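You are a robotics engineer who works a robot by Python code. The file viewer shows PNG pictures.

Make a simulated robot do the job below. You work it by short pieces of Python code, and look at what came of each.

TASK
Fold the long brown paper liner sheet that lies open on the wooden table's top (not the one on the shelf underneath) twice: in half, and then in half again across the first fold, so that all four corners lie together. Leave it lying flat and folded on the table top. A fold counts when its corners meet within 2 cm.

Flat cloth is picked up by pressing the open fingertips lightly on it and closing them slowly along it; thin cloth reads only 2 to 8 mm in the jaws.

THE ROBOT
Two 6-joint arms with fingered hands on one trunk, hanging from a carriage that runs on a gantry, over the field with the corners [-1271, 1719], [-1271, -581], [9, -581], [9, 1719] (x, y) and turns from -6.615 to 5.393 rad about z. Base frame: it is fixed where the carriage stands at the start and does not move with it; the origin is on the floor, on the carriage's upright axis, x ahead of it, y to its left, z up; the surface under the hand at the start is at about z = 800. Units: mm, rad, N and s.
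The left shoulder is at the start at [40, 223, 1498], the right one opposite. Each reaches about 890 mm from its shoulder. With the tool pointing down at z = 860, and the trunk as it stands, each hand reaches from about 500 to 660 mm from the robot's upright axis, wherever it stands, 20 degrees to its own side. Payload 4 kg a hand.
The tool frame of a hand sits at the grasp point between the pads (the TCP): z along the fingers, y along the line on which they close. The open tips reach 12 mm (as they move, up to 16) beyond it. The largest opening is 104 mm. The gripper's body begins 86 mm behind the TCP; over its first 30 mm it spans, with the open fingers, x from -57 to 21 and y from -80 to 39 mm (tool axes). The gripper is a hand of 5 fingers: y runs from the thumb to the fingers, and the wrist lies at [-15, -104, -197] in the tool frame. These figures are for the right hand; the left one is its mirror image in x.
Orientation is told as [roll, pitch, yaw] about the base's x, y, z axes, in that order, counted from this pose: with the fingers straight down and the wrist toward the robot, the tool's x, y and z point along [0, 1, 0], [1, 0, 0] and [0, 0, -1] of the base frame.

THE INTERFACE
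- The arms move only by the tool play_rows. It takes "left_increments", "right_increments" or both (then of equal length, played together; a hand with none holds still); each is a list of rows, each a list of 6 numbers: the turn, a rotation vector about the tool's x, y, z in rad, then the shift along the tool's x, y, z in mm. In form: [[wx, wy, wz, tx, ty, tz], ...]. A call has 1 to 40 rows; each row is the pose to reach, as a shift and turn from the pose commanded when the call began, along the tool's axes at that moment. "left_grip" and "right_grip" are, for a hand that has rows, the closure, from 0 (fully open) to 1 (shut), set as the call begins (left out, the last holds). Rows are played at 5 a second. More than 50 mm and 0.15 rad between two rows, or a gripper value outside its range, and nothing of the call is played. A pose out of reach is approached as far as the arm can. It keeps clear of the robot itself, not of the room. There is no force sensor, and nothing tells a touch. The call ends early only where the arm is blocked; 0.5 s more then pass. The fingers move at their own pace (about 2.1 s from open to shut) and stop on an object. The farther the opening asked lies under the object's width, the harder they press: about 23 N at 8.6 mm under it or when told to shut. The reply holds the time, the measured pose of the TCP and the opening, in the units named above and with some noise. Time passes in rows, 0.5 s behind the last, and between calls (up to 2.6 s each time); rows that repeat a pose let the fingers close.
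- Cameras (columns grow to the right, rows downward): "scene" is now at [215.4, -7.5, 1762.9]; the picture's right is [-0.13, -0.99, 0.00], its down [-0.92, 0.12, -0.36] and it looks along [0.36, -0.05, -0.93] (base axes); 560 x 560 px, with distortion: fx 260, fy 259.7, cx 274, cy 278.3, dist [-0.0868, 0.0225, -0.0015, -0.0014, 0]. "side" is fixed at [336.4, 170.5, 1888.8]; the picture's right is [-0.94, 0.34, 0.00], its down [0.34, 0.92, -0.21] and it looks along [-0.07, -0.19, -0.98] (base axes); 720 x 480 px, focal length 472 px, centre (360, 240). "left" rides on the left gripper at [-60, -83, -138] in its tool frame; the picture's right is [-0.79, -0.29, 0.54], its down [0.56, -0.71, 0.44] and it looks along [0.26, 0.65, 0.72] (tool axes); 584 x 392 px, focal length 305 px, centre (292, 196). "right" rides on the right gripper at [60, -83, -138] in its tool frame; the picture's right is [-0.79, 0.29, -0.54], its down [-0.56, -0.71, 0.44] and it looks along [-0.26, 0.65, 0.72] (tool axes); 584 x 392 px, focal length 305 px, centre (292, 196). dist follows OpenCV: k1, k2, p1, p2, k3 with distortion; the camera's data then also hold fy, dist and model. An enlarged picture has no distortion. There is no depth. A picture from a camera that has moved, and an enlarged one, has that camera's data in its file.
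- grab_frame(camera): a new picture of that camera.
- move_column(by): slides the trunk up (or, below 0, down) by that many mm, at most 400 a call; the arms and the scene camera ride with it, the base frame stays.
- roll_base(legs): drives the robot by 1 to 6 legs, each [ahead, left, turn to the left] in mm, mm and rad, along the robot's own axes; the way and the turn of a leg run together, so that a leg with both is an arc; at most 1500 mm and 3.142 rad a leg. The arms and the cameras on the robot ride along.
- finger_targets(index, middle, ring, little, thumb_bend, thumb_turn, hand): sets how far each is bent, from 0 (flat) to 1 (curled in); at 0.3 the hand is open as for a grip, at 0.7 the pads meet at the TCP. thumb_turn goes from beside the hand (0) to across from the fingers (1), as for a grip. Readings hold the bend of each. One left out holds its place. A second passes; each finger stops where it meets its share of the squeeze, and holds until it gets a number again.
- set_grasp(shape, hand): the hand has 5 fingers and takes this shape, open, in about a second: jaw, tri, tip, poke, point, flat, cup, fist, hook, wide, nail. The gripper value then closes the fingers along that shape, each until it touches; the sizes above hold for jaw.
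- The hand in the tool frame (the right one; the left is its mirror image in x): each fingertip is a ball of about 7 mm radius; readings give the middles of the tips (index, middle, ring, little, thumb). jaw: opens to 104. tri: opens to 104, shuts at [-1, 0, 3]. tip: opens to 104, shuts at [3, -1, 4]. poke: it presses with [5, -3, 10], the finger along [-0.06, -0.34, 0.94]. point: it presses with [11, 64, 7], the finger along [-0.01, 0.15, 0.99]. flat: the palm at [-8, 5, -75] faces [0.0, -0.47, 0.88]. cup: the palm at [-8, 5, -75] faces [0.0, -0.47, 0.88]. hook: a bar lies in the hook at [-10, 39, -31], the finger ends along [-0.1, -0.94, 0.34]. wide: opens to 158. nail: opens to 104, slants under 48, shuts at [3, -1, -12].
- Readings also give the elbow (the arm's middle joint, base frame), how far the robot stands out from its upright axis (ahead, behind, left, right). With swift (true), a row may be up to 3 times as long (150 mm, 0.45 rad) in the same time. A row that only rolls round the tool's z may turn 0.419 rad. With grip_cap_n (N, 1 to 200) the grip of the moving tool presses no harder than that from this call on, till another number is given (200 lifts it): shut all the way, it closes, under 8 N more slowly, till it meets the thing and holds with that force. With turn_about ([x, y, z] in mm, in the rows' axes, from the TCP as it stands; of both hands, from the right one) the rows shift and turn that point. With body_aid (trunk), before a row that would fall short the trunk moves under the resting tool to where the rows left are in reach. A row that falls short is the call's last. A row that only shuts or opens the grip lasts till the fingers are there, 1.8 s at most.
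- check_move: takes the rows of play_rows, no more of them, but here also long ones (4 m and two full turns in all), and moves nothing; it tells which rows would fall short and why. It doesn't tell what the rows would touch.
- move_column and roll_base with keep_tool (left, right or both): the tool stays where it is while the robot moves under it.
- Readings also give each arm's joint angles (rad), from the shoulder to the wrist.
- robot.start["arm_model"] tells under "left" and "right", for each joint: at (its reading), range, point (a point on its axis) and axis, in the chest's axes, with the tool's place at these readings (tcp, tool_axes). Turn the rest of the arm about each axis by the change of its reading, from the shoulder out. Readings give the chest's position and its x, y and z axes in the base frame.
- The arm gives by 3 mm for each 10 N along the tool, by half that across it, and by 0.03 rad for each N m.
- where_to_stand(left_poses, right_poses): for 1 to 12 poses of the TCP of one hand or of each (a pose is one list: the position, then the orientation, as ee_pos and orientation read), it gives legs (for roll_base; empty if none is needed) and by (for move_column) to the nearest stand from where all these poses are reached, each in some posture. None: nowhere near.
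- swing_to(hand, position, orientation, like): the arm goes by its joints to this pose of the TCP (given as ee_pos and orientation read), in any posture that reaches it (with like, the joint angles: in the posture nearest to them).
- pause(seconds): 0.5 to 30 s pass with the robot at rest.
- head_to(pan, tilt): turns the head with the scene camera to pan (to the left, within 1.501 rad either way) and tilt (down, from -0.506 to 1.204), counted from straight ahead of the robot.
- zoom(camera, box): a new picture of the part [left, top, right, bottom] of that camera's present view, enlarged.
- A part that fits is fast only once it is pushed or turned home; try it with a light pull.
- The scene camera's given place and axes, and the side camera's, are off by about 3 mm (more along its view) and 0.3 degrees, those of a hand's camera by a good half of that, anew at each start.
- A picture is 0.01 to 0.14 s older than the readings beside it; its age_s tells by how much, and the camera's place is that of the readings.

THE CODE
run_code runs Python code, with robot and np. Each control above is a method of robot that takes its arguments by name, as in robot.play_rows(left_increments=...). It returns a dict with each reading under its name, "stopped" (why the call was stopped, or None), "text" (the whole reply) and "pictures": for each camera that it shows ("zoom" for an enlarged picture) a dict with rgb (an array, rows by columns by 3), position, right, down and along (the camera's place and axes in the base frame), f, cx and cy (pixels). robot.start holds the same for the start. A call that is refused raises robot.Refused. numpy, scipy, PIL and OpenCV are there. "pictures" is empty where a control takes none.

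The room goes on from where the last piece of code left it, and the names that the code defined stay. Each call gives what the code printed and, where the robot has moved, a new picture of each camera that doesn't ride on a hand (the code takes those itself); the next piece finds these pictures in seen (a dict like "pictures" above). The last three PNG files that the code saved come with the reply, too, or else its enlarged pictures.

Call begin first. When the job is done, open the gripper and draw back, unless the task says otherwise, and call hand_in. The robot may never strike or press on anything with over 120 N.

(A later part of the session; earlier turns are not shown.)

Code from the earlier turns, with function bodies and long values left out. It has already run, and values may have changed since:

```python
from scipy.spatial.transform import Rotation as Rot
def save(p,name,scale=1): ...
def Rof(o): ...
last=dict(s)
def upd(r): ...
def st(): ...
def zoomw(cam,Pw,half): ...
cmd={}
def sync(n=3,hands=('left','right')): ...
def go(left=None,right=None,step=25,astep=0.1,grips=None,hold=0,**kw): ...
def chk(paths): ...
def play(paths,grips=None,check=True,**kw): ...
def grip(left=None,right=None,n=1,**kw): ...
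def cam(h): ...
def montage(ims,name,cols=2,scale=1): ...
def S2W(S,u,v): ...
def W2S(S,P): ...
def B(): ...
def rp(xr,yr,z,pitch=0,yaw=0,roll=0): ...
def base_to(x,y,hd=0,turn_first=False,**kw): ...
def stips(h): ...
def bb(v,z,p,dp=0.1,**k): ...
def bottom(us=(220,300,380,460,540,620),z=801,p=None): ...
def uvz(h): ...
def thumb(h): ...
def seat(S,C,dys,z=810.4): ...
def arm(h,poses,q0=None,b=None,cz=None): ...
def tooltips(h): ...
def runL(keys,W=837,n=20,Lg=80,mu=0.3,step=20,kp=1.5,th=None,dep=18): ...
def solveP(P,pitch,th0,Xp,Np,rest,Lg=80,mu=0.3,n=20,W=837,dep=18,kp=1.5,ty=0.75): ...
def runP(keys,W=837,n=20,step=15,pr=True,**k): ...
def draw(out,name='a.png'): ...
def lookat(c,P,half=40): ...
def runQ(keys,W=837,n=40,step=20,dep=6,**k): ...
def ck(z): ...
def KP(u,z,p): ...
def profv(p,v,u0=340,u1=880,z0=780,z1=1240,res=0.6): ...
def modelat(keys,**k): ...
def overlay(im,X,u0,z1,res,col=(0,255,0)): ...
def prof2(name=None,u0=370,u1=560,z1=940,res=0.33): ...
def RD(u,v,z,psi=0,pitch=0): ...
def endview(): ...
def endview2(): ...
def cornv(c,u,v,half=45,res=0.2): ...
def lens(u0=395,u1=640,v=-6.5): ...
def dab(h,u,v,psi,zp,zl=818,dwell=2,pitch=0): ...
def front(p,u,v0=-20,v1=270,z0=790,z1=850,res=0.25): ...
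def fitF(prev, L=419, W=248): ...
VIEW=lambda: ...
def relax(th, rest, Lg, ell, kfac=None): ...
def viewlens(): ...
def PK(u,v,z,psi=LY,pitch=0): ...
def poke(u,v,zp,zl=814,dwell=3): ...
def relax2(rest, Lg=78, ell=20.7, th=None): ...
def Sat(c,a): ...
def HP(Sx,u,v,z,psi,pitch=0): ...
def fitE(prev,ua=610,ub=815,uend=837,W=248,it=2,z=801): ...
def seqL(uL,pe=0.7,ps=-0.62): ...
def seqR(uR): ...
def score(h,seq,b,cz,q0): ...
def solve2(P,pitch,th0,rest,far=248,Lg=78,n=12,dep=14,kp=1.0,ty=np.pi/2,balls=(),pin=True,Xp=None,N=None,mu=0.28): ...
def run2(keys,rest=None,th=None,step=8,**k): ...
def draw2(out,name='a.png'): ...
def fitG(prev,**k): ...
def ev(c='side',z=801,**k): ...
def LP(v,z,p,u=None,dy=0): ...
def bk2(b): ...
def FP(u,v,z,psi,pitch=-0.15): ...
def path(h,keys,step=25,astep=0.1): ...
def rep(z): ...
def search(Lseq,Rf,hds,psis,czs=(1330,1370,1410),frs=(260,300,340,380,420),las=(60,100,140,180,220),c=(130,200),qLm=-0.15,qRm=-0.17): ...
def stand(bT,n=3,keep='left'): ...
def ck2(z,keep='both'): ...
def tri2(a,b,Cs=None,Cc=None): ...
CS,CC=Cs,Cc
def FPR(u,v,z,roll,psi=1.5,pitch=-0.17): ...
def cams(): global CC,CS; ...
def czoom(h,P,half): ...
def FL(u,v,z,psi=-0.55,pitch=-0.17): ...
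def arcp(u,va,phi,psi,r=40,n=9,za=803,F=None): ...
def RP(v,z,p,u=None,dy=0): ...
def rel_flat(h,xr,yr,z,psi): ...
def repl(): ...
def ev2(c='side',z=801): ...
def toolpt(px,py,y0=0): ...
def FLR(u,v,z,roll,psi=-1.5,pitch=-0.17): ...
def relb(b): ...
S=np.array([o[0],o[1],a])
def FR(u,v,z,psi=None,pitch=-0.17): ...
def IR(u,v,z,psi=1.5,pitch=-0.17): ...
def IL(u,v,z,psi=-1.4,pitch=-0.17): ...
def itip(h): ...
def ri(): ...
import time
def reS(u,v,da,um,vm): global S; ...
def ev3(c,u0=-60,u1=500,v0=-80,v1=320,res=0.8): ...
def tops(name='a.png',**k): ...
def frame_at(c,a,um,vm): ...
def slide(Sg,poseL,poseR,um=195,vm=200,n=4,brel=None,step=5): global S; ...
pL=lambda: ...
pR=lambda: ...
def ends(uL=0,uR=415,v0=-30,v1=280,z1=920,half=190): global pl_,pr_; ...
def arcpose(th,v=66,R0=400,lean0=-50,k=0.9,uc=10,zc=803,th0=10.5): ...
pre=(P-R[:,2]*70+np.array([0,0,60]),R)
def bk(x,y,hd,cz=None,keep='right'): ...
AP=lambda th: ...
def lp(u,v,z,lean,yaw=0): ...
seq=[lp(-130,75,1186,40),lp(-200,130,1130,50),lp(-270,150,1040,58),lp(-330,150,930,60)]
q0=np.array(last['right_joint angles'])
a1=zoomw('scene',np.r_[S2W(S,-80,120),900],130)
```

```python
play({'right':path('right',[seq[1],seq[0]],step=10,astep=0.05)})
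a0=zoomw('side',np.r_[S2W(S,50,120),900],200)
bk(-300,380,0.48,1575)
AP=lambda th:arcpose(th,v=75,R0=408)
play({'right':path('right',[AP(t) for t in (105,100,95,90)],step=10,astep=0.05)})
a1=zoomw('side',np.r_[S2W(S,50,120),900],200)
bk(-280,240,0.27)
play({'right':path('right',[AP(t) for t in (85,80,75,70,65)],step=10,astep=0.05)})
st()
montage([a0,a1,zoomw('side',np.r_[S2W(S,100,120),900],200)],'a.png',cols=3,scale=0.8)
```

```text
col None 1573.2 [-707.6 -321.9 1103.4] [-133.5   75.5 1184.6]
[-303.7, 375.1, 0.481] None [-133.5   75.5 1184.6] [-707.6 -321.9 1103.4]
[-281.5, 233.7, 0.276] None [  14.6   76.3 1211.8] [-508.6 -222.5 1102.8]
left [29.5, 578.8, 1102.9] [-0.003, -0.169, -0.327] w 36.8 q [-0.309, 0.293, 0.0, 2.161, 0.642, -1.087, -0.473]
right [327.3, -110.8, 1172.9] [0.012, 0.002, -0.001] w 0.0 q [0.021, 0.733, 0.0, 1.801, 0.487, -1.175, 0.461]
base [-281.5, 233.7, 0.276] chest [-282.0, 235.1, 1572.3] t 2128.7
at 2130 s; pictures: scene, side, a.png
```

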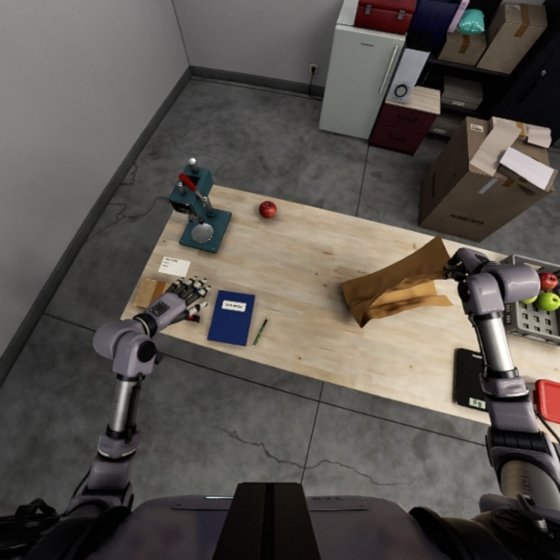

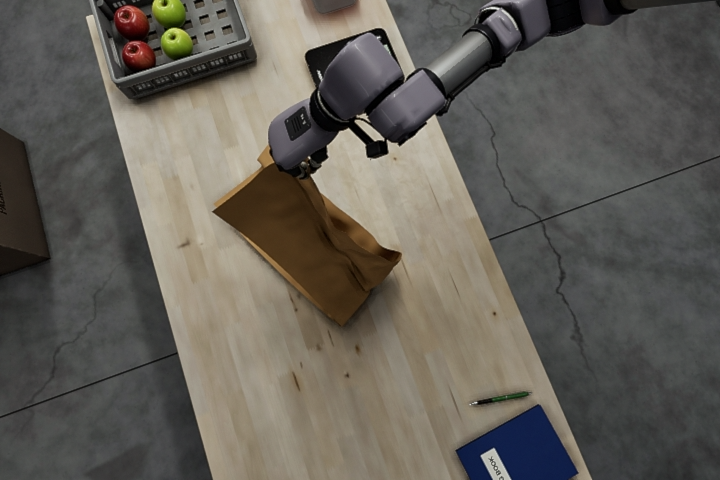

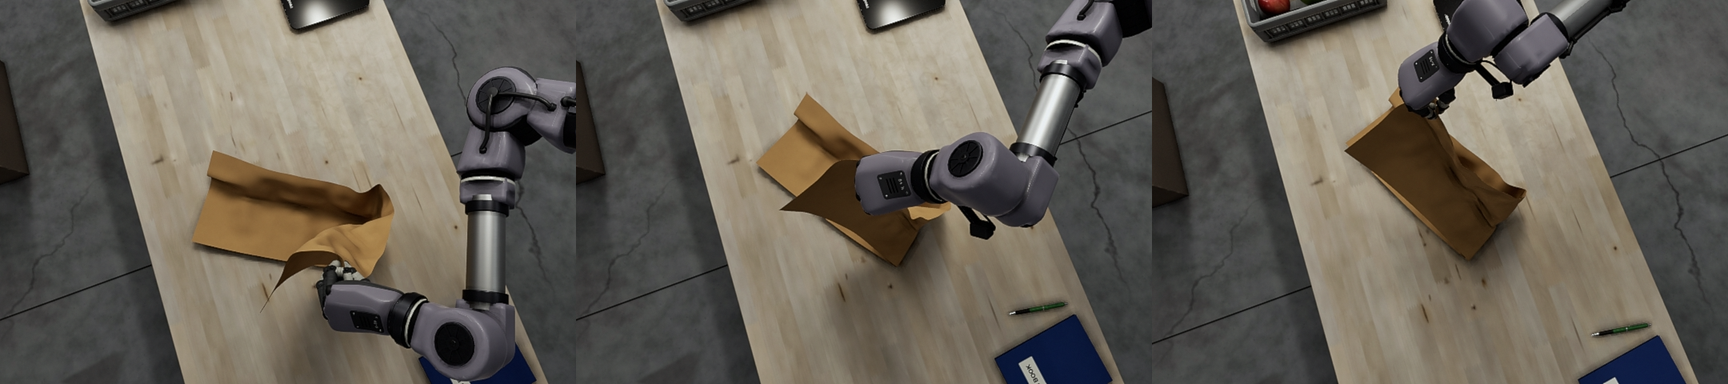

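```python
AP=lambda th:arcpose(th,v=60,R0=408)
bk(-240,110,0.08,1490)
play({'right':path('right',[AP(t) for t in (60,55,50,45,40)],step=10,astep=0.05)})
bk(-200,-110,0.0,1450)
play({'right':path('right',[AP(t) for t in (35,)],step=10,astep=0.05)})
st()
cams(); print(CS,CC); tops(u0=-60,u1=540,v0=-80,v1=380)
montage([cam('right'),cam('left')],'b.png',scale=1.3)
```

```text
col None 1492.7 [-321.2 -123.4 1020.2] [ 178.6   76.9 1172.7]
[-238.7, 110.2, 0.079] None [ 178.6   76.9 1172.7] [-321.2 -123.4 1020.2]
col None 1449.2 [-72.3 -62.4 978. ] [ 319.8   59.6 1065. ]
[-204.8, -104.5, -0.004] None [ 319.8   59.6 1065. ] [-72.3 -62.4 978. ]
left [189.5, 142.5, 977.9] [-0.003, -0.17, -0.599] w 36.8 q [-0.309, 0.29, 0.0, 2.154, 0.642, -1.082, -0.48]
right [311.7, -274.1, 1035.6] [0.482, 0.001, 0.001] w 0.0 q [0.12, -0.028, 0.0, 1.925, 0.367, -1.361, 0.209]
base [-204.8, -104.5, -0.004] chest [-204.7, -105.2, 1449.2] t 2159.1
[-100.5   84.4 1888.8] [ 174.9 -239.2 1715.3]
at 2159 s; pictures: scene, side, a.png, b.png
```

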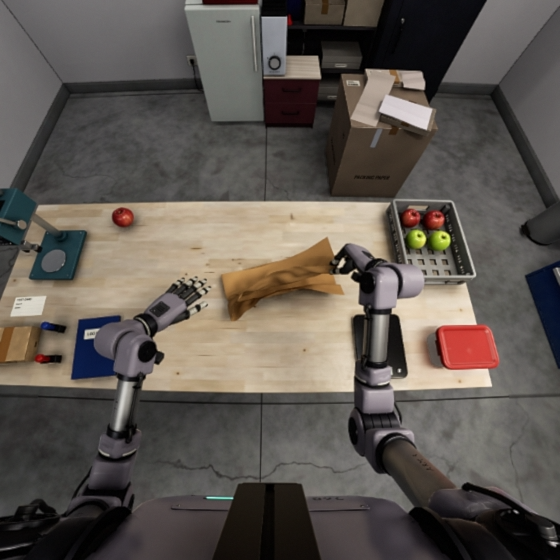

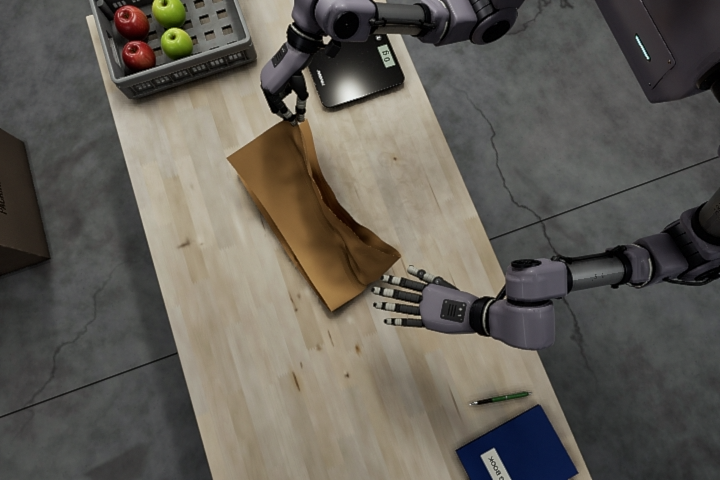

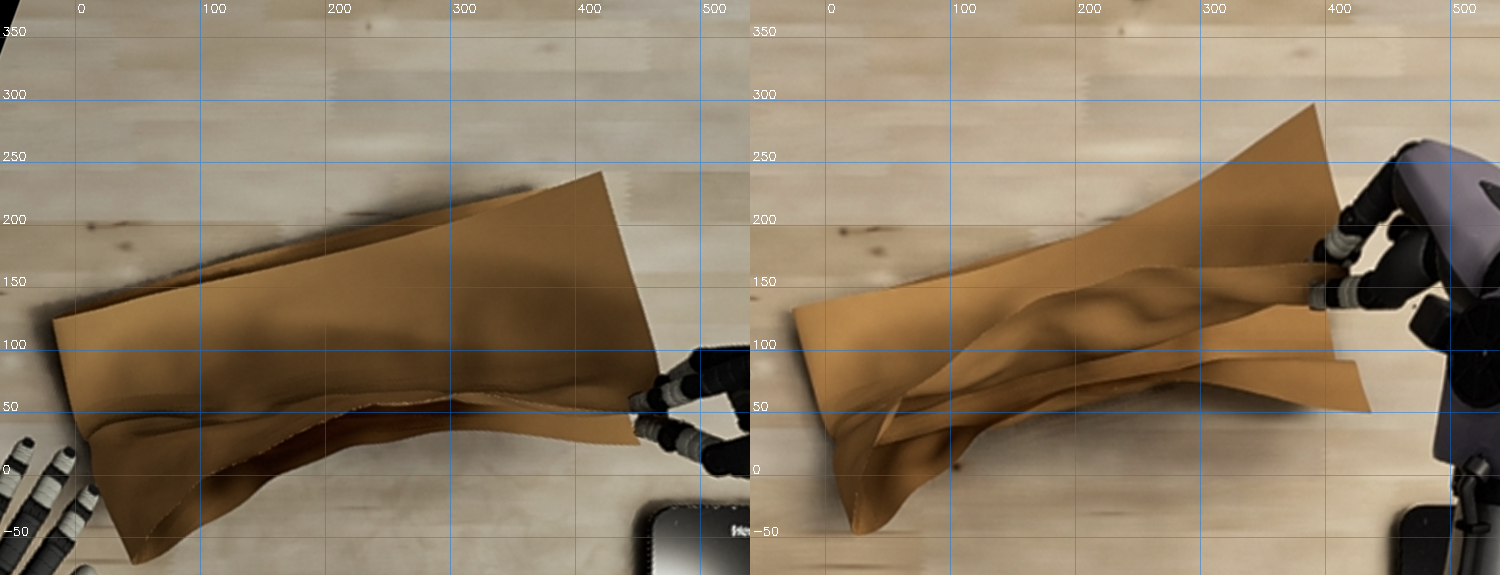

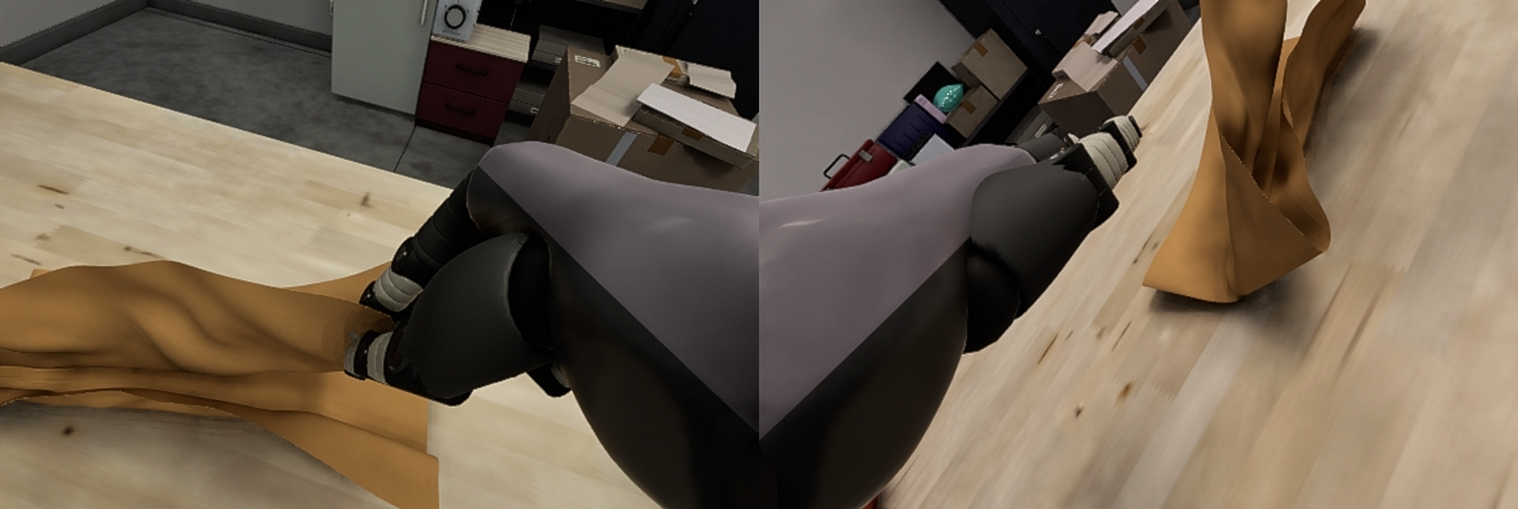

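```python
AP=lambda th:arcpose(th,v=70,R0=395)
play({'right':path('right',[AP(t) for t in (30,25,20,15,12)],step=10,astep=0.05)})
grip(right=0.55,n=6)
P,R=cmd['right']
go(right=(P-R[:,2]*60,R),step=8)
go(right=(P-R[:,2]*60+np.array([-20,0,110]),R),step=20)
cams(); print(CS,CC); tops(u0=-60,u1=540,v0=-100,v1=340)
montage([cam('right'),cam('left')],'b.png',scale=1.3)
```

```text
[-100.5   84.4 1888.8] [ 174.9 -239.2 1715.3]
at 2170 s; pictures: scene, side, a.png, b.png
```

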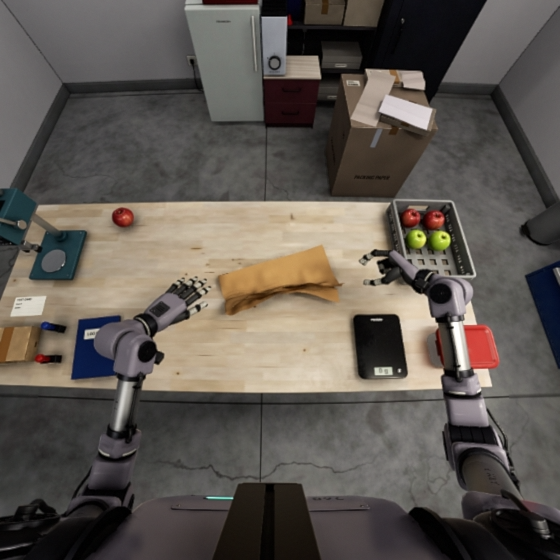

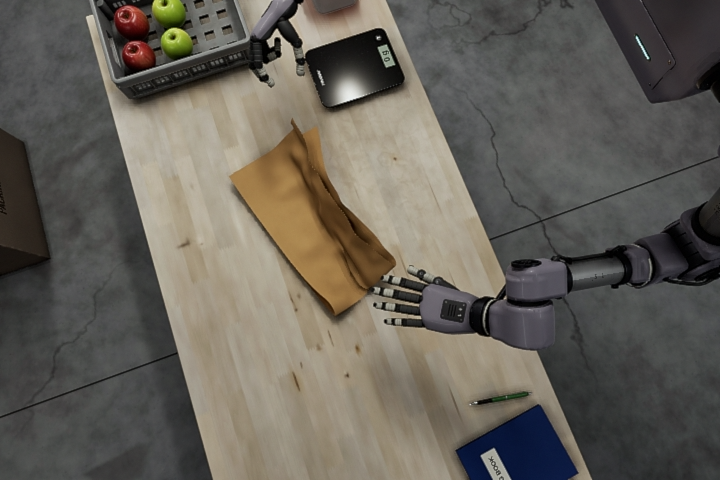

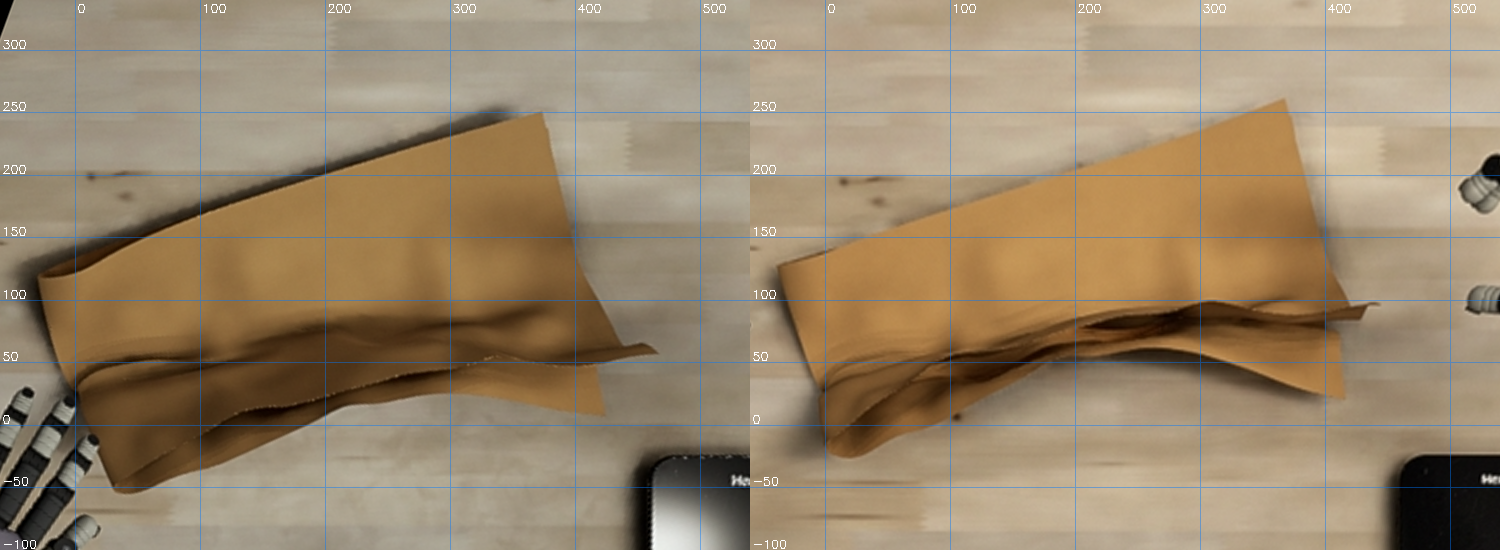

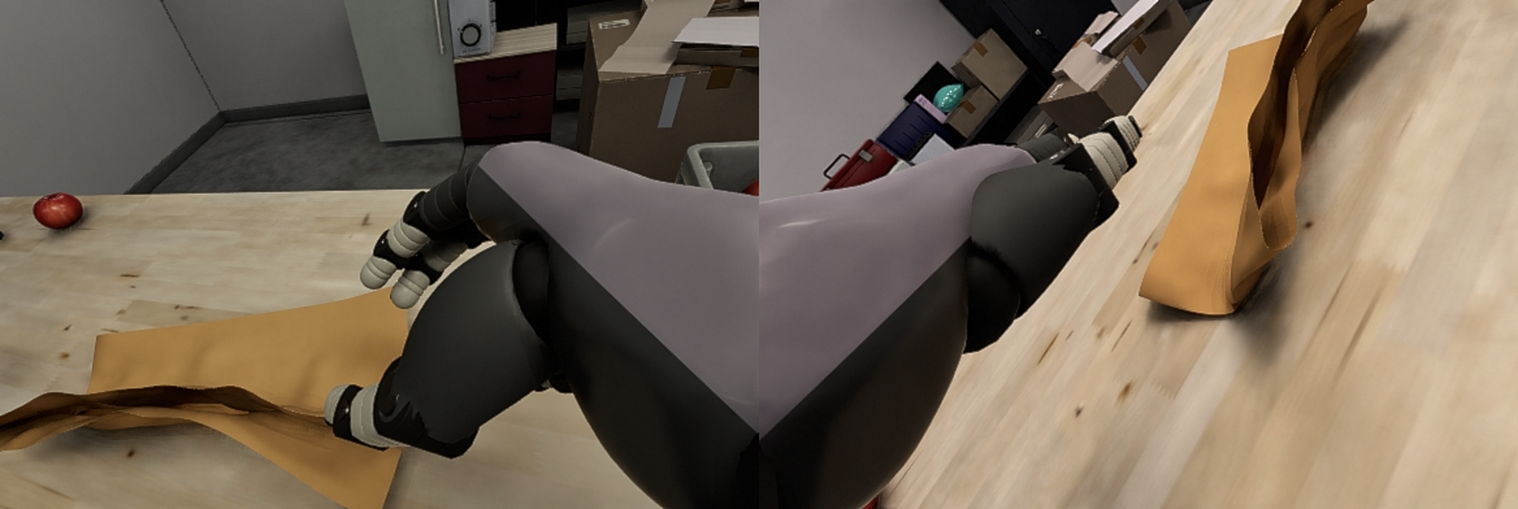

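```python
print(tri2((466,58),(443,96)),tri2((440,52),(432,88)),tri2((335,55),(310,99)))
def LA(th,v=55,R0=348,k=1.0): return arcpose(th,v=v,R0=R0,lean0=-35,k=k,uc=0,zc=803,th0=11.5)
q0=np.array([0.16,0.13,0,1.6,-0.13,-1.13,0.0]); qRf=np.array([0.1,0.2,0,1.4,1.0,-1.4,-1.5])
Rpin=[FR(335,190,860,1.3),FR(335,190,800,1.3)]
t0=time.time()
for a,b_,pin in [(11.5,35,0),(35,60,0),(60,80,1),(80,100,1),(100,125,1)]:
    best=[]
    seq=[LA(a),LA(b_)]
    for hd in ((-0.6,-0.3,0) if not pin else (-0.2,0,0.2)):
        for cz in (1400,1460,1520):
            for bx_ in ((-300,-200,-100) if not pin else (-200,-130,-60,0)):
                for by_ in (np.arange(-500,1,100) if not pin else np.arange(-350,51,50)):
                    m2=1; sr=[]
                    if pin:
                        sr=score('right',Rpin,(bx_,by_,hd),cz,qRf)
                        if sr[0]>0.01: continue
                        m2=min(sr[3]+0.12,sr[1]-0.15,(sr[4]-0.55)/2,sr[2])
                        if m2<-0.05: continue
                    sl=score('left',seq,(bx_,by_,hd),cz,q0)
                    if sl[0]>0.01: continue
                    m=min(m2,sl[3]+0.12,sl[1]-0.15,(sl[4]-0.55)/2,sl[2])
                    best.append((round(float(m),2),hd,cz,bx_,int(by_),np.round(sl,2).tolist(),np.round(sr,2).tolist()))
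    best.sort(key=lambda t:-t[0]); print(a,b_,len(best),round(time.time()-t0)); [print('  ',x) for x in best[:4]]
```

```text
[414.6  60.2 899.    0.8] [405.1  57.  880.5  10.5] [293.   58.6 908.5   2.5]
11.5 35 92 2
   (0.19, -0.6, 1460, -300, -400, [0.0, 0.34, 0.49, 0.09, 1.16, 1121.29, -1.09], [])
   (0.13, -0.6, 1520, -300, -500, [0.0, 0.28, 0.65, 0.24, 0.96, 1186.93, -0.86], [])
   (0.13, -0.3, 1400, -300, -500, [0.0, 0.35, 0.41, 0.01, 1.25, 1066.18, -1.02], [])
   (0.13, -0.3, 1460, -300, -500, [0.0, 0.28, 0.42, 0.02, 0.99, 1126.0, -0.87], [])
35 60 108 4
   (0.17, -0.3, 1520, -300, -400, [0.0, 0.33, 0.45, 0.05, 1.48, 1185.46, -1.02], [])
   (0.08, -0.3, 1460, -300, -400, [0.0, 0.23, 0.46, 0.06, 1.65, 1127.55, -1.08], [])
   (0.07, 0, 1520, -300, -500, [0.0, 0.38, 0.35, -0.05, 1.22, 1210.47, -0.95], [])
   (0.06, -0.6, 1520, -300, -200, [0.0, 0.29, 0.34, -0.06, 1.43, 1179.97, -1.18], [])
60 80 30 12
   (-0.04, 0.2, 1520, 0, -350, [0.0, 0.14, 0.12, -0.16, 2.25, 1185.08, -0.63], [0.0, 0.14, 0.31, -0.1, 0.71, 1178.72, -0.79])
   (-0.11, 0.2, 1460, -60, -350, [0.0, 0.19, 0.15, -0.23, 2.22, 1121.19, -1.02], [0.0, 0.24, 0.32, -0.08, 0.94, 1123.44, -0.94])
   (-0.14, 0.2, 1400, -130, -350, [0.0, 0.26, 0.13, -0.26, 2.09, 1080.55, -1.44], [0.0, 0.25, 0.35, -0.05, 0.95, 1079.31, -1.04])
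   (-0.14, 0.2, 1400, -60, -350, [0.0, 0.11, 0.04, -0.26, 2.3, 1070.17, -0.91], [0.0, 0.37, 0.3, -0.1, 1.29, 1060.87, -1.11])
80 100 33 19
   (0.11, 0.2, 1400, -130, -300, [0.0, 0.28, 0.33, 0.45, 1.72, 1110.51, -1.22], [0.0, 0.26, 0.45, 0.05, 1.0, 1075.65, -1.09])
   (0.1, 0.2, 1400, -130, -250, [0.0, 0.27, 0.25, 0.2, 1.88, 1085.21, -1.18], [0.0, 0.25, 0.55, 0.14, 1.01, 1077.15, -1.13])
   (0.07, 0.2, 1400, -130, -350, [0.0, 0.27, 0.42, 0.66, 1.53, 1145.3, -1.24], [0.0, 0.25, 0.35, -0.05, 0.95, 1079.31, -1.04])
   (0.07, 0.2, 1460, -60, -200, [0.0, 0.22, 0.1, -0.02, 2.11, 1115.85, -0.88], [0.0, 0.22, 0.62, 0.22, 0.97, 1128.95, -1.06])
100 125 28 28
   (0.08, 0.2, 1400, -130, -200, [0.0, 0.23, 0.5, 0.72, 1.08, 1150.82, -1.14], [0.0, 0.23, 0.64, 0.24, 0.98, 1083.84, -1.16])
   (0.08, 0.2, 1400, -60, -100, [0.0, 0.23, 0.11, 0.58, 1.69, 1111.19, -0.85], [0.0, 0.28, 0.82, 0.45, 1.2, 1093.65, -1.17])
   (0.07, 0.2, 1460, -60, -200, [0.0, 0.23, 0.41, 0.8, 1.08, 1233.74, -0.88], [0.0, 0.22, 0.62, 0.22, 0.97, 1128.95, -1.06])
   (0.05, 0.2, 1400, -130, -150, [0.0, 0.28, 0.4, 0.54, 1.33, 1115.89, -1.13], [0.0, 0.2, 0.73, 0.33, 0.91, 1094.98, -1.18])
at 2170 s; pictures: none, as the robot has not moved
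```

```python
upd(robot.set_grasp(shape='flat',hand='right')); sync(); grip(right=0.4,n=2,grip_cap_n=200)
Rp=rel_flat('right',470,-190,1030,0.7); print(chk({'right':path('right',[Rp])}))
go(right=Rp,step=25)
upd(robot.set_grasp(shape='tri',hand='left')); sync(); grip(left=0.62,n=3)
go(left=rp(450,250,1010,0,0.3),step=25)
base_to(-280,-420,-0.5); print(B(),uvz('left'),uvz('right'))
P,R=LA(12.8,v=57,R0=350); print(W2S(S,P),P[2])
pre=(P-R[:,2]*50+np.array([0,0,60]),R)
print(chk({'left':path('left',[pre,(P-R[:,2]*40,R),(P,R)])}))
go(left=pre,step=25)
go(left=(P-R[:,2]*45,R),step=10)
st(); print(stips('left'))
cams(); tops(u0=-60,u1=540,v0=-100,v1=340); save(cam('left'),'b.png',1.5)
```

```text
[]
clock: 2186.7
left_ee_pos: [242.3, 142.8, 1007.9]
left_orientation: [-0.001, -0.007, 0.249]
left_gripper_width: 39.5
left_shape: tri
left_bend: [0.55, 0.55, 0.95, 0.96, 0.54, 1.0]
left_fingertips: [[-9.1, 27.3, 3.4], [10.2, 26.8, 4.2], [25.8, -6.6, -54.4], [41.7, -9.8, -61.8], [0.1, -28.3, 3.1]]
left_joint angles: [-0.063, -0.204, 0.0, 2.021, -0.316, -1.302, 0.15]
left_elbow: [-154.7, 48.5, 1111.0]
left hand out of reach, approached as far as the arm can: row 10 (row 10: the arm would meet the robot's body; short by 3.0 mm and 0.052 rad)
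right_ee_pos: [181.0, -356.1, 995.0]
right_orientation: [-0.003, -0.172, 0.698]
right_gripper_width: 0.0
right_shape: flat
right_bend: [0.0, 0.0, 0.0, 0.01, 0.7, 0.0]
right_fingertips: [[14.2, 96.0, -24.2], [-10.1, 107.0, -20.5], [-35.4, 96.9, -24.2], [-59.2, 73.4, -36.4], [40.1, 55.5, -46.9]]
right_joint angles: [-0.311, 0.384, 0.0, 2.201, 0.75, -1.115, -0.504]
right_elbow: [-231.2, -458.0, 1133.9]
left joints allow a turn about the tool's z of: [1.92, 0.0]
trunk travel left (down, up): [-623.0, 177.0]
robot x, y, heading: [-204.8, -104.5, -0.004]
stands out: [505.0, 95.0, 314.0, 419.0]
chest position: [-204.8, -105.1, 1449.2]
chest axes: [[1.0, -0.0016, -0.0001], [0.0016, 1.0, 0.0001], [0.0001, -0.0001, 1.0]]
head pan, tilt: [0.0, 1.201]
Traceback (most recent call last):
  File "code303", line 5, in <module>
    go(left=rp(450,250,1010,0,0.3),step=25)
    ~~^^^^^^^^^^^^^^^^^^^^^^^^^^^^^^^^^^^^^
  File "code7", line 39, in go
    return play({h:interp(cmd[h],t,n)+[t]*hold for h,t in T.items()},grips,**kw)
  File "code9", line 22, in play
    print(r['text']); sync(); raise RuntimeError('stopped %s %s'%(odd,big))
                              ^^^^^^^^^^^^^^^^^^^^^^^^^^^^^^^^^^^^^^^^^^^^^
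RuntimeError: stopped ['left hand out of reach, approached as far as the arm can'] []
at 2188 s; pictures: scene, side
```

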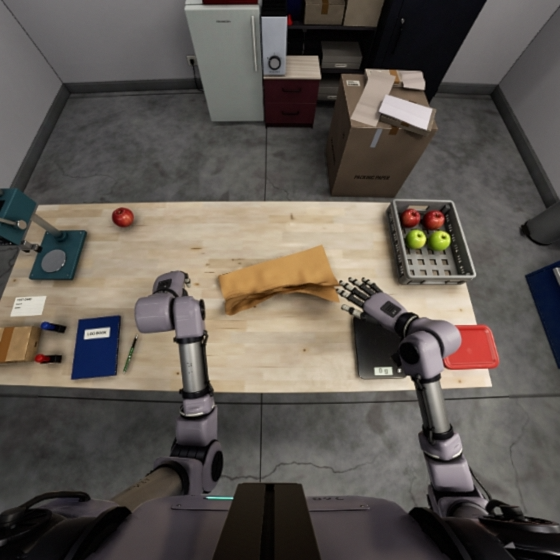

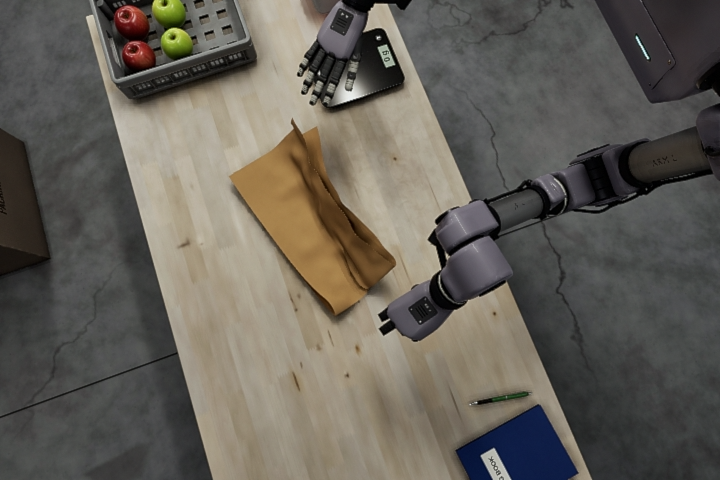

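```python
go(left=rp(490,340,1010,0,0.3),step=25)
base_to(-280,-420,-0.5); print(B(),uvz('left'),uvz('right'))
P,R=LA(12.8,v=57,R0=350); print(W2S(S,P),P[2])
pre=(P-R[:,2]*50+np.array([0,0,60]),R)
print(chk({'left':path('left',[pre,(P-R[:,2]*40,R),(P,R)])}))
go(left=pre,step=25)
go(left=(P-R[:,2]*55,R),step=10)
st(); print(stips('left'))
cams(); tops(u0=-60,u1=540,v0=-100,v1=340); save(cam('left'),'b.png',1.5)
```

```text
[-281.4, -412.3, -0.495] [ 419.9   61.4 1010.2] [ 889.3 -310.6  996. ]
(np.float64(341.30227400694713), np.float64(57.0)) 880.5419741668136
[]
left [310.6, -302.5, 926.1] [0.589, 0.0, -0.002] w 39.5 q [0.11, -0.047, 0.0, 1.368, -0.869, -1.19, 0.508]
right [-58.5, -819.2, 996.0] [-0.005, -0.173, 0.203] w 0.0 q [-0.311, 0.384, 0.0, 2.201, 0.752, -1.115, -0.504]
base [-281.4, -412.3, -0.495] chest [-278.6, -416.4, 1450.5] t 2198.2
[[378.0, 86.0, 918.0], [362.0, 85.0, 928.0], [381.0, 52.0, 986.0], [372.0, 49.0, 1001.0], [371.0, 30.0, 924.0]]
at 2198 s; pictures: scene, side, a.png, b.png
```

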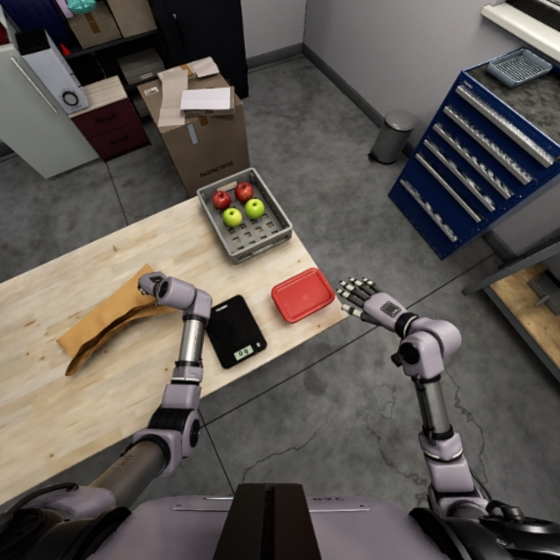

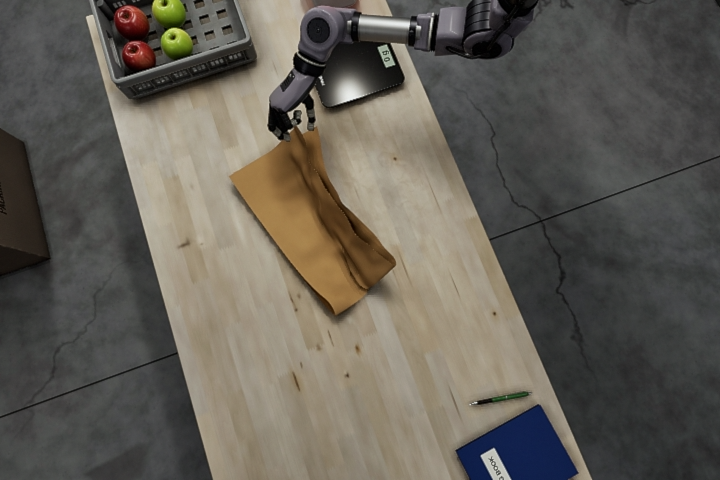

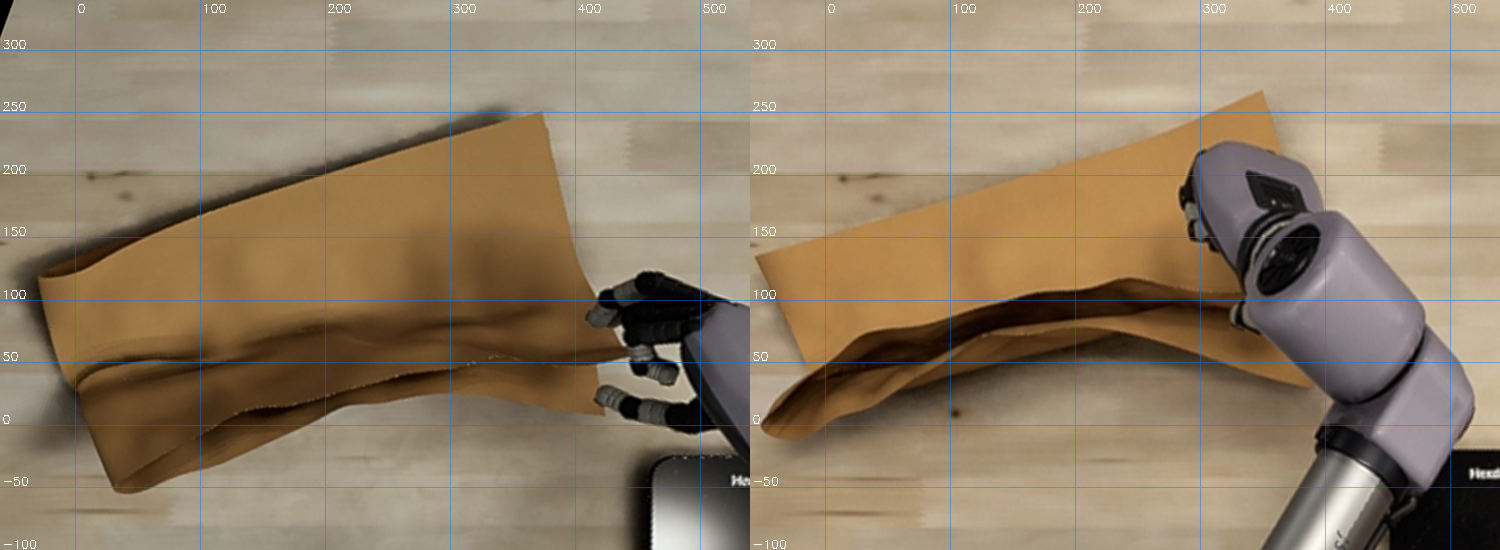

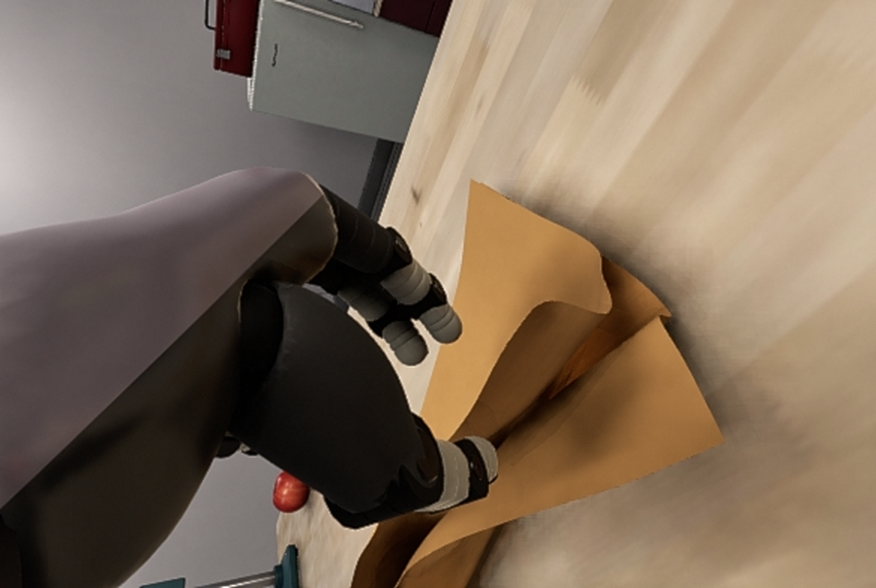

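```python
grip(left=0.68,n=3)
P,R=LA(12.4,v=56,R0=362)
go(left=(P,R),step=5)
grip(left=1.0,n=8,grip_cap_n=6)
p1=cam('left')
LAP=lambda th:LA(th,v=56,R0=362)
play({'left':path('left',[LAP(t) for t in (17,22,28,35)],step=10,astep=0.05)})
p2=cam('left')
st()
montage([p1,p2],'b.png',scale=1.2)
montage([zoomw('scene',np.r_[S2W(S,200,120),880],110),zoomw('side',np.r_[S2W(S,200,120),880],170)],'a.png')
```

```text
left [308.1, -225.5, 1009.0] [0.2, 0.001, -0.004] w 0.2 q [-0.094, 0.38, 0.0, 1.936, -0.122, -1.379, 0.55]
right [-58.6, -819.0, 995.8] [-0.005, -0.173, 0.203] w 0.0 q [-0.311, 0.386, 0.0, 2.201, 0.752, -1.114, -0.504]
base [-281.4, -412.3, -0.495] chest [-278.6, -416.3, 1450.5] t 2208.6
at 2209 s; pictures: scene, side, b.png, a.png
```

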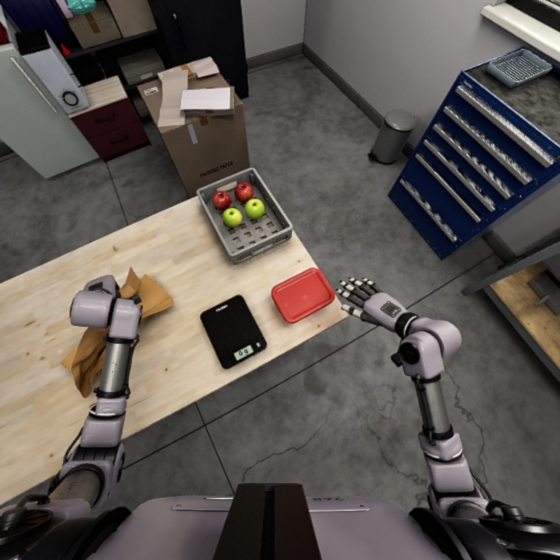

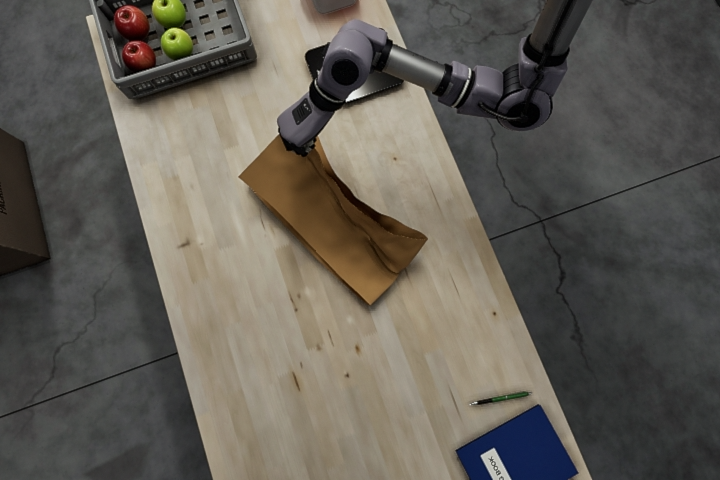

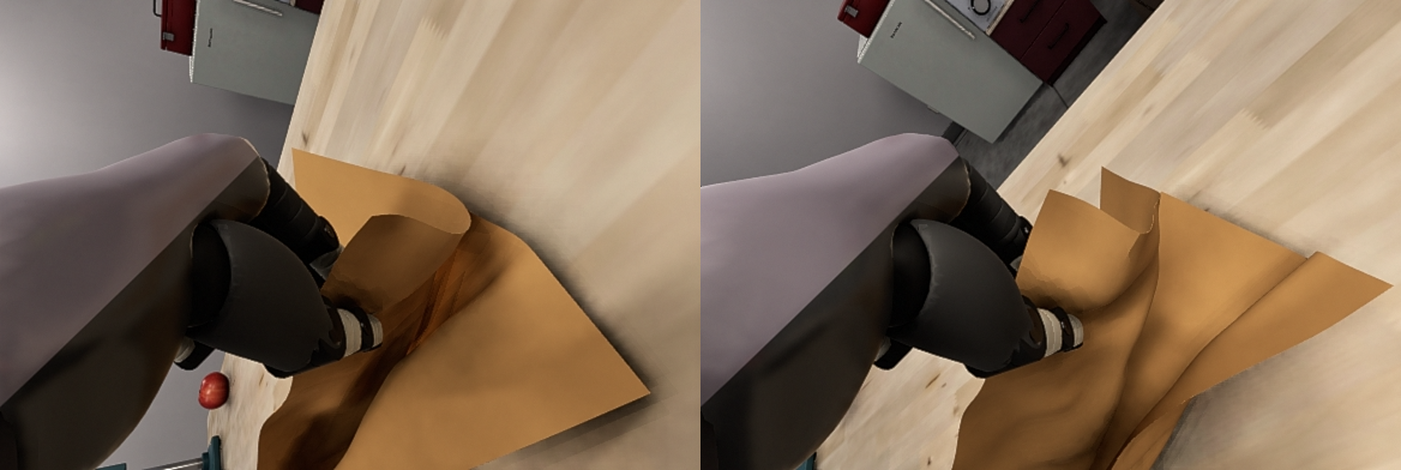

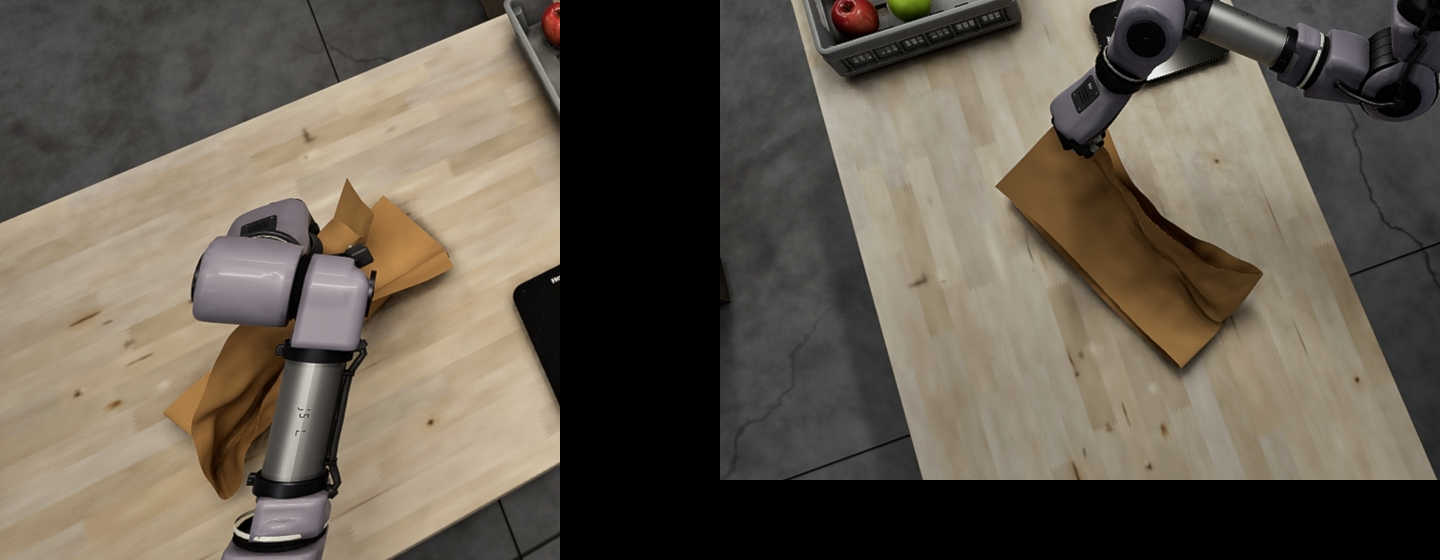

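```python
def LAP(th,v=70,yaw=-0.3,R0=362,k=1.0):
    P,R=LA(th,v=v,R0=R0,k=k); return P,Rot.from_euler('z',yaw).as_matrix()@R
bk(-280,-380,-0.25,1500,keep='left')
play({'left':path('left',[LAP(42,60,-0.15),LAP(50),LAP(56),LAP(62),LAP(68,80)],step=10,astep=0.05)})
bk(-200,-350,0.0,keep='left')
st()
cams(); tops(u0=-100,u1=540,v0=-140,v1=340)
```

```text
col None 1499.4 [ 293.7   56.7 1010. ] [ 791.1 -222.  1044.6]
[-278.1, -382.8, -0.25] None [ 791.1 -222.  1044.6] [ 293.7   56.7 1010. ]
[-199.3, -350.5, 0.001] None [ 670.   -66.2 1045.6] [ 135.7   80.8 1138.4]
left [332.8, -65.7, 1138.4] [-0.376, 0.0, -0.293] w 0.2 q [0.283, 0.419, 0.0, 1.84, 0.871, -1.471, 0.051]
right [185.8, -600.0, 1045.6] [-0.003, -0.17, 0.699] w 0.0 q [-0.311, 0.386, 0.0, 2.201, 0.752, -1.114, -0.504]
base [-199.3, -350.5, 0.001] chest [-200.4, -348.8, 1499.7] t 2230.9
at 2231 s; pictures: scene, side, a.png
```

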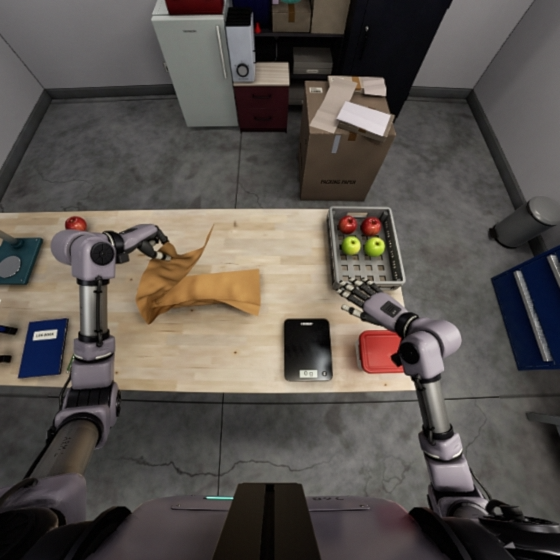

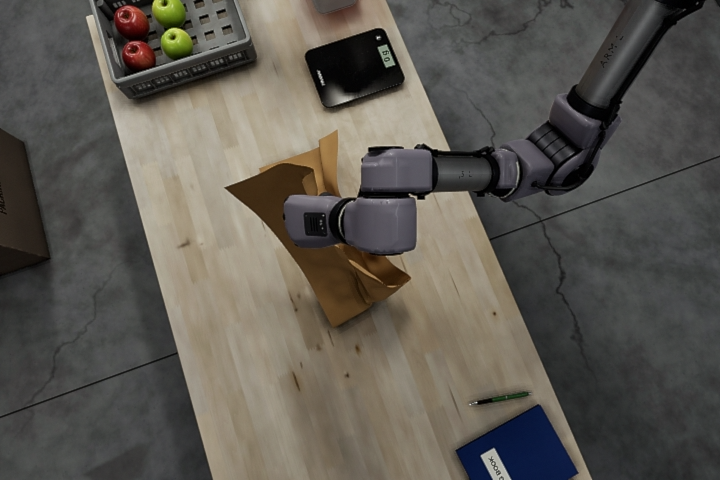

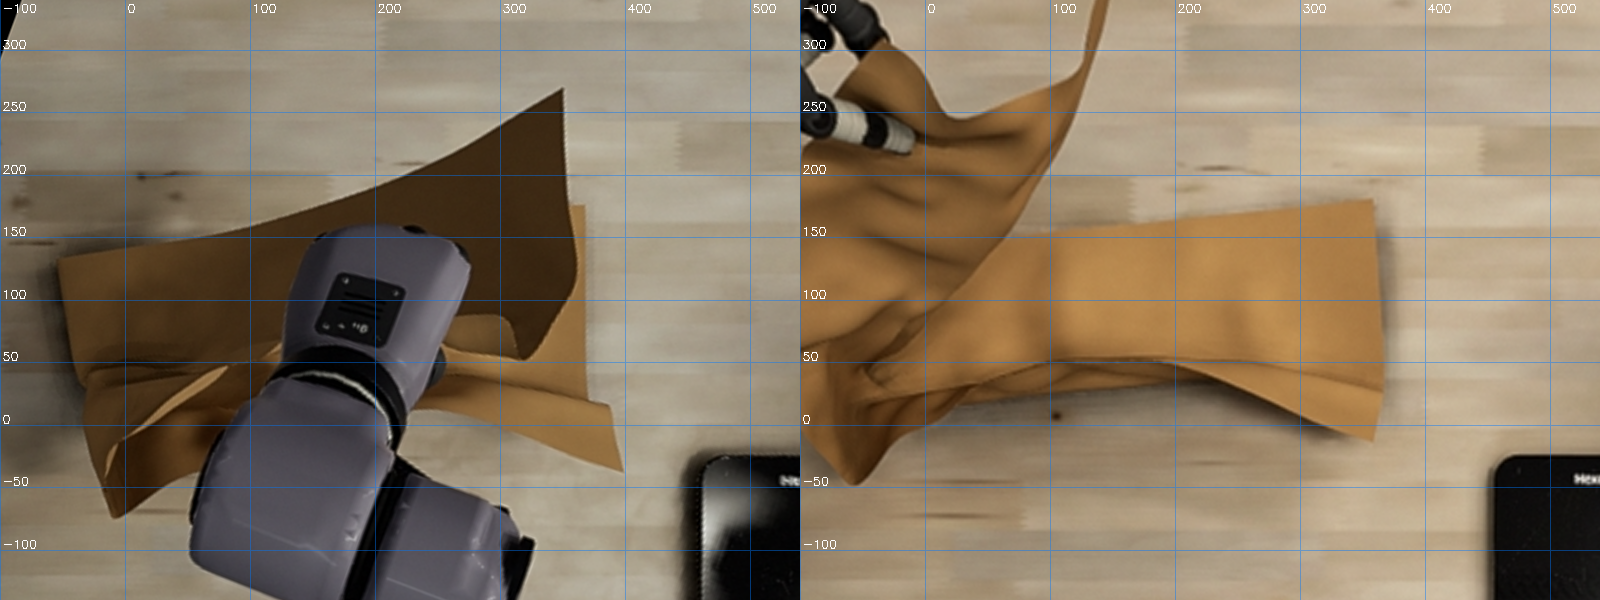

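```python
qRn=np.array(last['right_joint angles']); qLn=np.array(last['left_joint angles'])
Rpin=[FR(275,120,880,1.3),FR(275,120,798,1.3)]
best=[]
for hd in (0,0.1,0.2):
    for cz in (1400,1440,1480):
        for bx_ in (-260,-210,-160,-110):
            for by_ in (-300,-260,-220,-180,-140):
                sr=score('right',Rpin,(bx_,by_,hd),cz,qRf)
                if sr[0]>0.01: continue
                sl=score('left',[LAP(68,80),LAP(90,80,-0.2)],(bx_,by_,hd),cz,qLn)
                if sl[0]>0.01: continue
                m=min(sr[3]+0.12,sr[1]-0.15,(sr[4]-0.55)/2,sr[2],sl[3]+0.12,sl[1]-0.15,(sl[4]-0.55)/2,sl[2])
                best.append((round(float(m),2),hd,cz,bx_,int(by_),np.round(sl,2).tolist(),np.round(sr,2).tolist()))
best.sort(key=lambda t:-t[0]); [print(x) for x in best[:4]]
_,hd,cz,bx_,by_=best[0][:5]
bk(bx_,by_,hd,cz,keep='left')
print(stips('right')[1])
play({'right':path('right',[FR(380,110,950,1.1),FR(275,120,880,1.3),FR(275,120,830,1.3)],step=20)})
go(right=FR(275,120,797,1.3),step=5); rep(797)
st()
tops(u0=-100,u1=540,v0=-140,v1=340)
```

```text
(0.04, 0.2, 1400, -210, -300, [0.0, 0.35, 0.16, -0.08, 1.44, 1140.56, -1.66], [0.0, 0.21, 0.33, -0.07, 0.85, 1083.11, -1.01])
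(0.02, 0.1, 1440, -160, -260, [0.0, 0.33, 0.17, -0.05, 1.81, 1130.91, -1.41], [0.0, 0.17, 0.3, -0.1, 0.76, 1114.26, -0.99])
(0.02, 0.2, 1440, -160, -300, [0.0, 0.37, 0.16, -0.06, 1.62, 1143.42, -1.57], [0.0, 0.22, 0.3, -0.1, 0.89, 1108.75, -0.95])
(0.01, 0.1, 1480, -110, -260, [0.0, 0.3, 0.22, -0.04, 1.93, 1147.32, -1.22], [0.0, 0.16, 0.29, -0.11, 0.74, 1143.98, -0.92])
col None 1401.4 [ 135.7   79.8 1138.7] [539.4 -33.5 946. ]
[-205.9, -302.5, 0.201] None [539.4 -33.5 946. ] [ 135.7   79.8 1138.7]
[466.0, 38.0, 984.0]
797 2.3 [807. 807. 807. 814. 821.] [0.0, 0.0, 0.0, 0.01, 0.7, 0.0] [-0.001, -0.189, 1.3]
left [332.1, -65.9, 1138.7] [-0.377, 0.001, -0.291] w 0.2 q [0.621, -0.08, 0.0, 1.756, 0.517, -1.847, -0.054]
right [337.7, -296.5, 764.2] [-0.001, -0.189, 1.3] w 0.0 q [0.428, -0.049, 0.0, 0.857, 0.824, -1.009, -1.447]
base [-205.9, -302.5, 0.201] chest [-208.6, -301.2, 1401.4] t 2246.6
at 2247 s; pictures: scene, side, a.png
```

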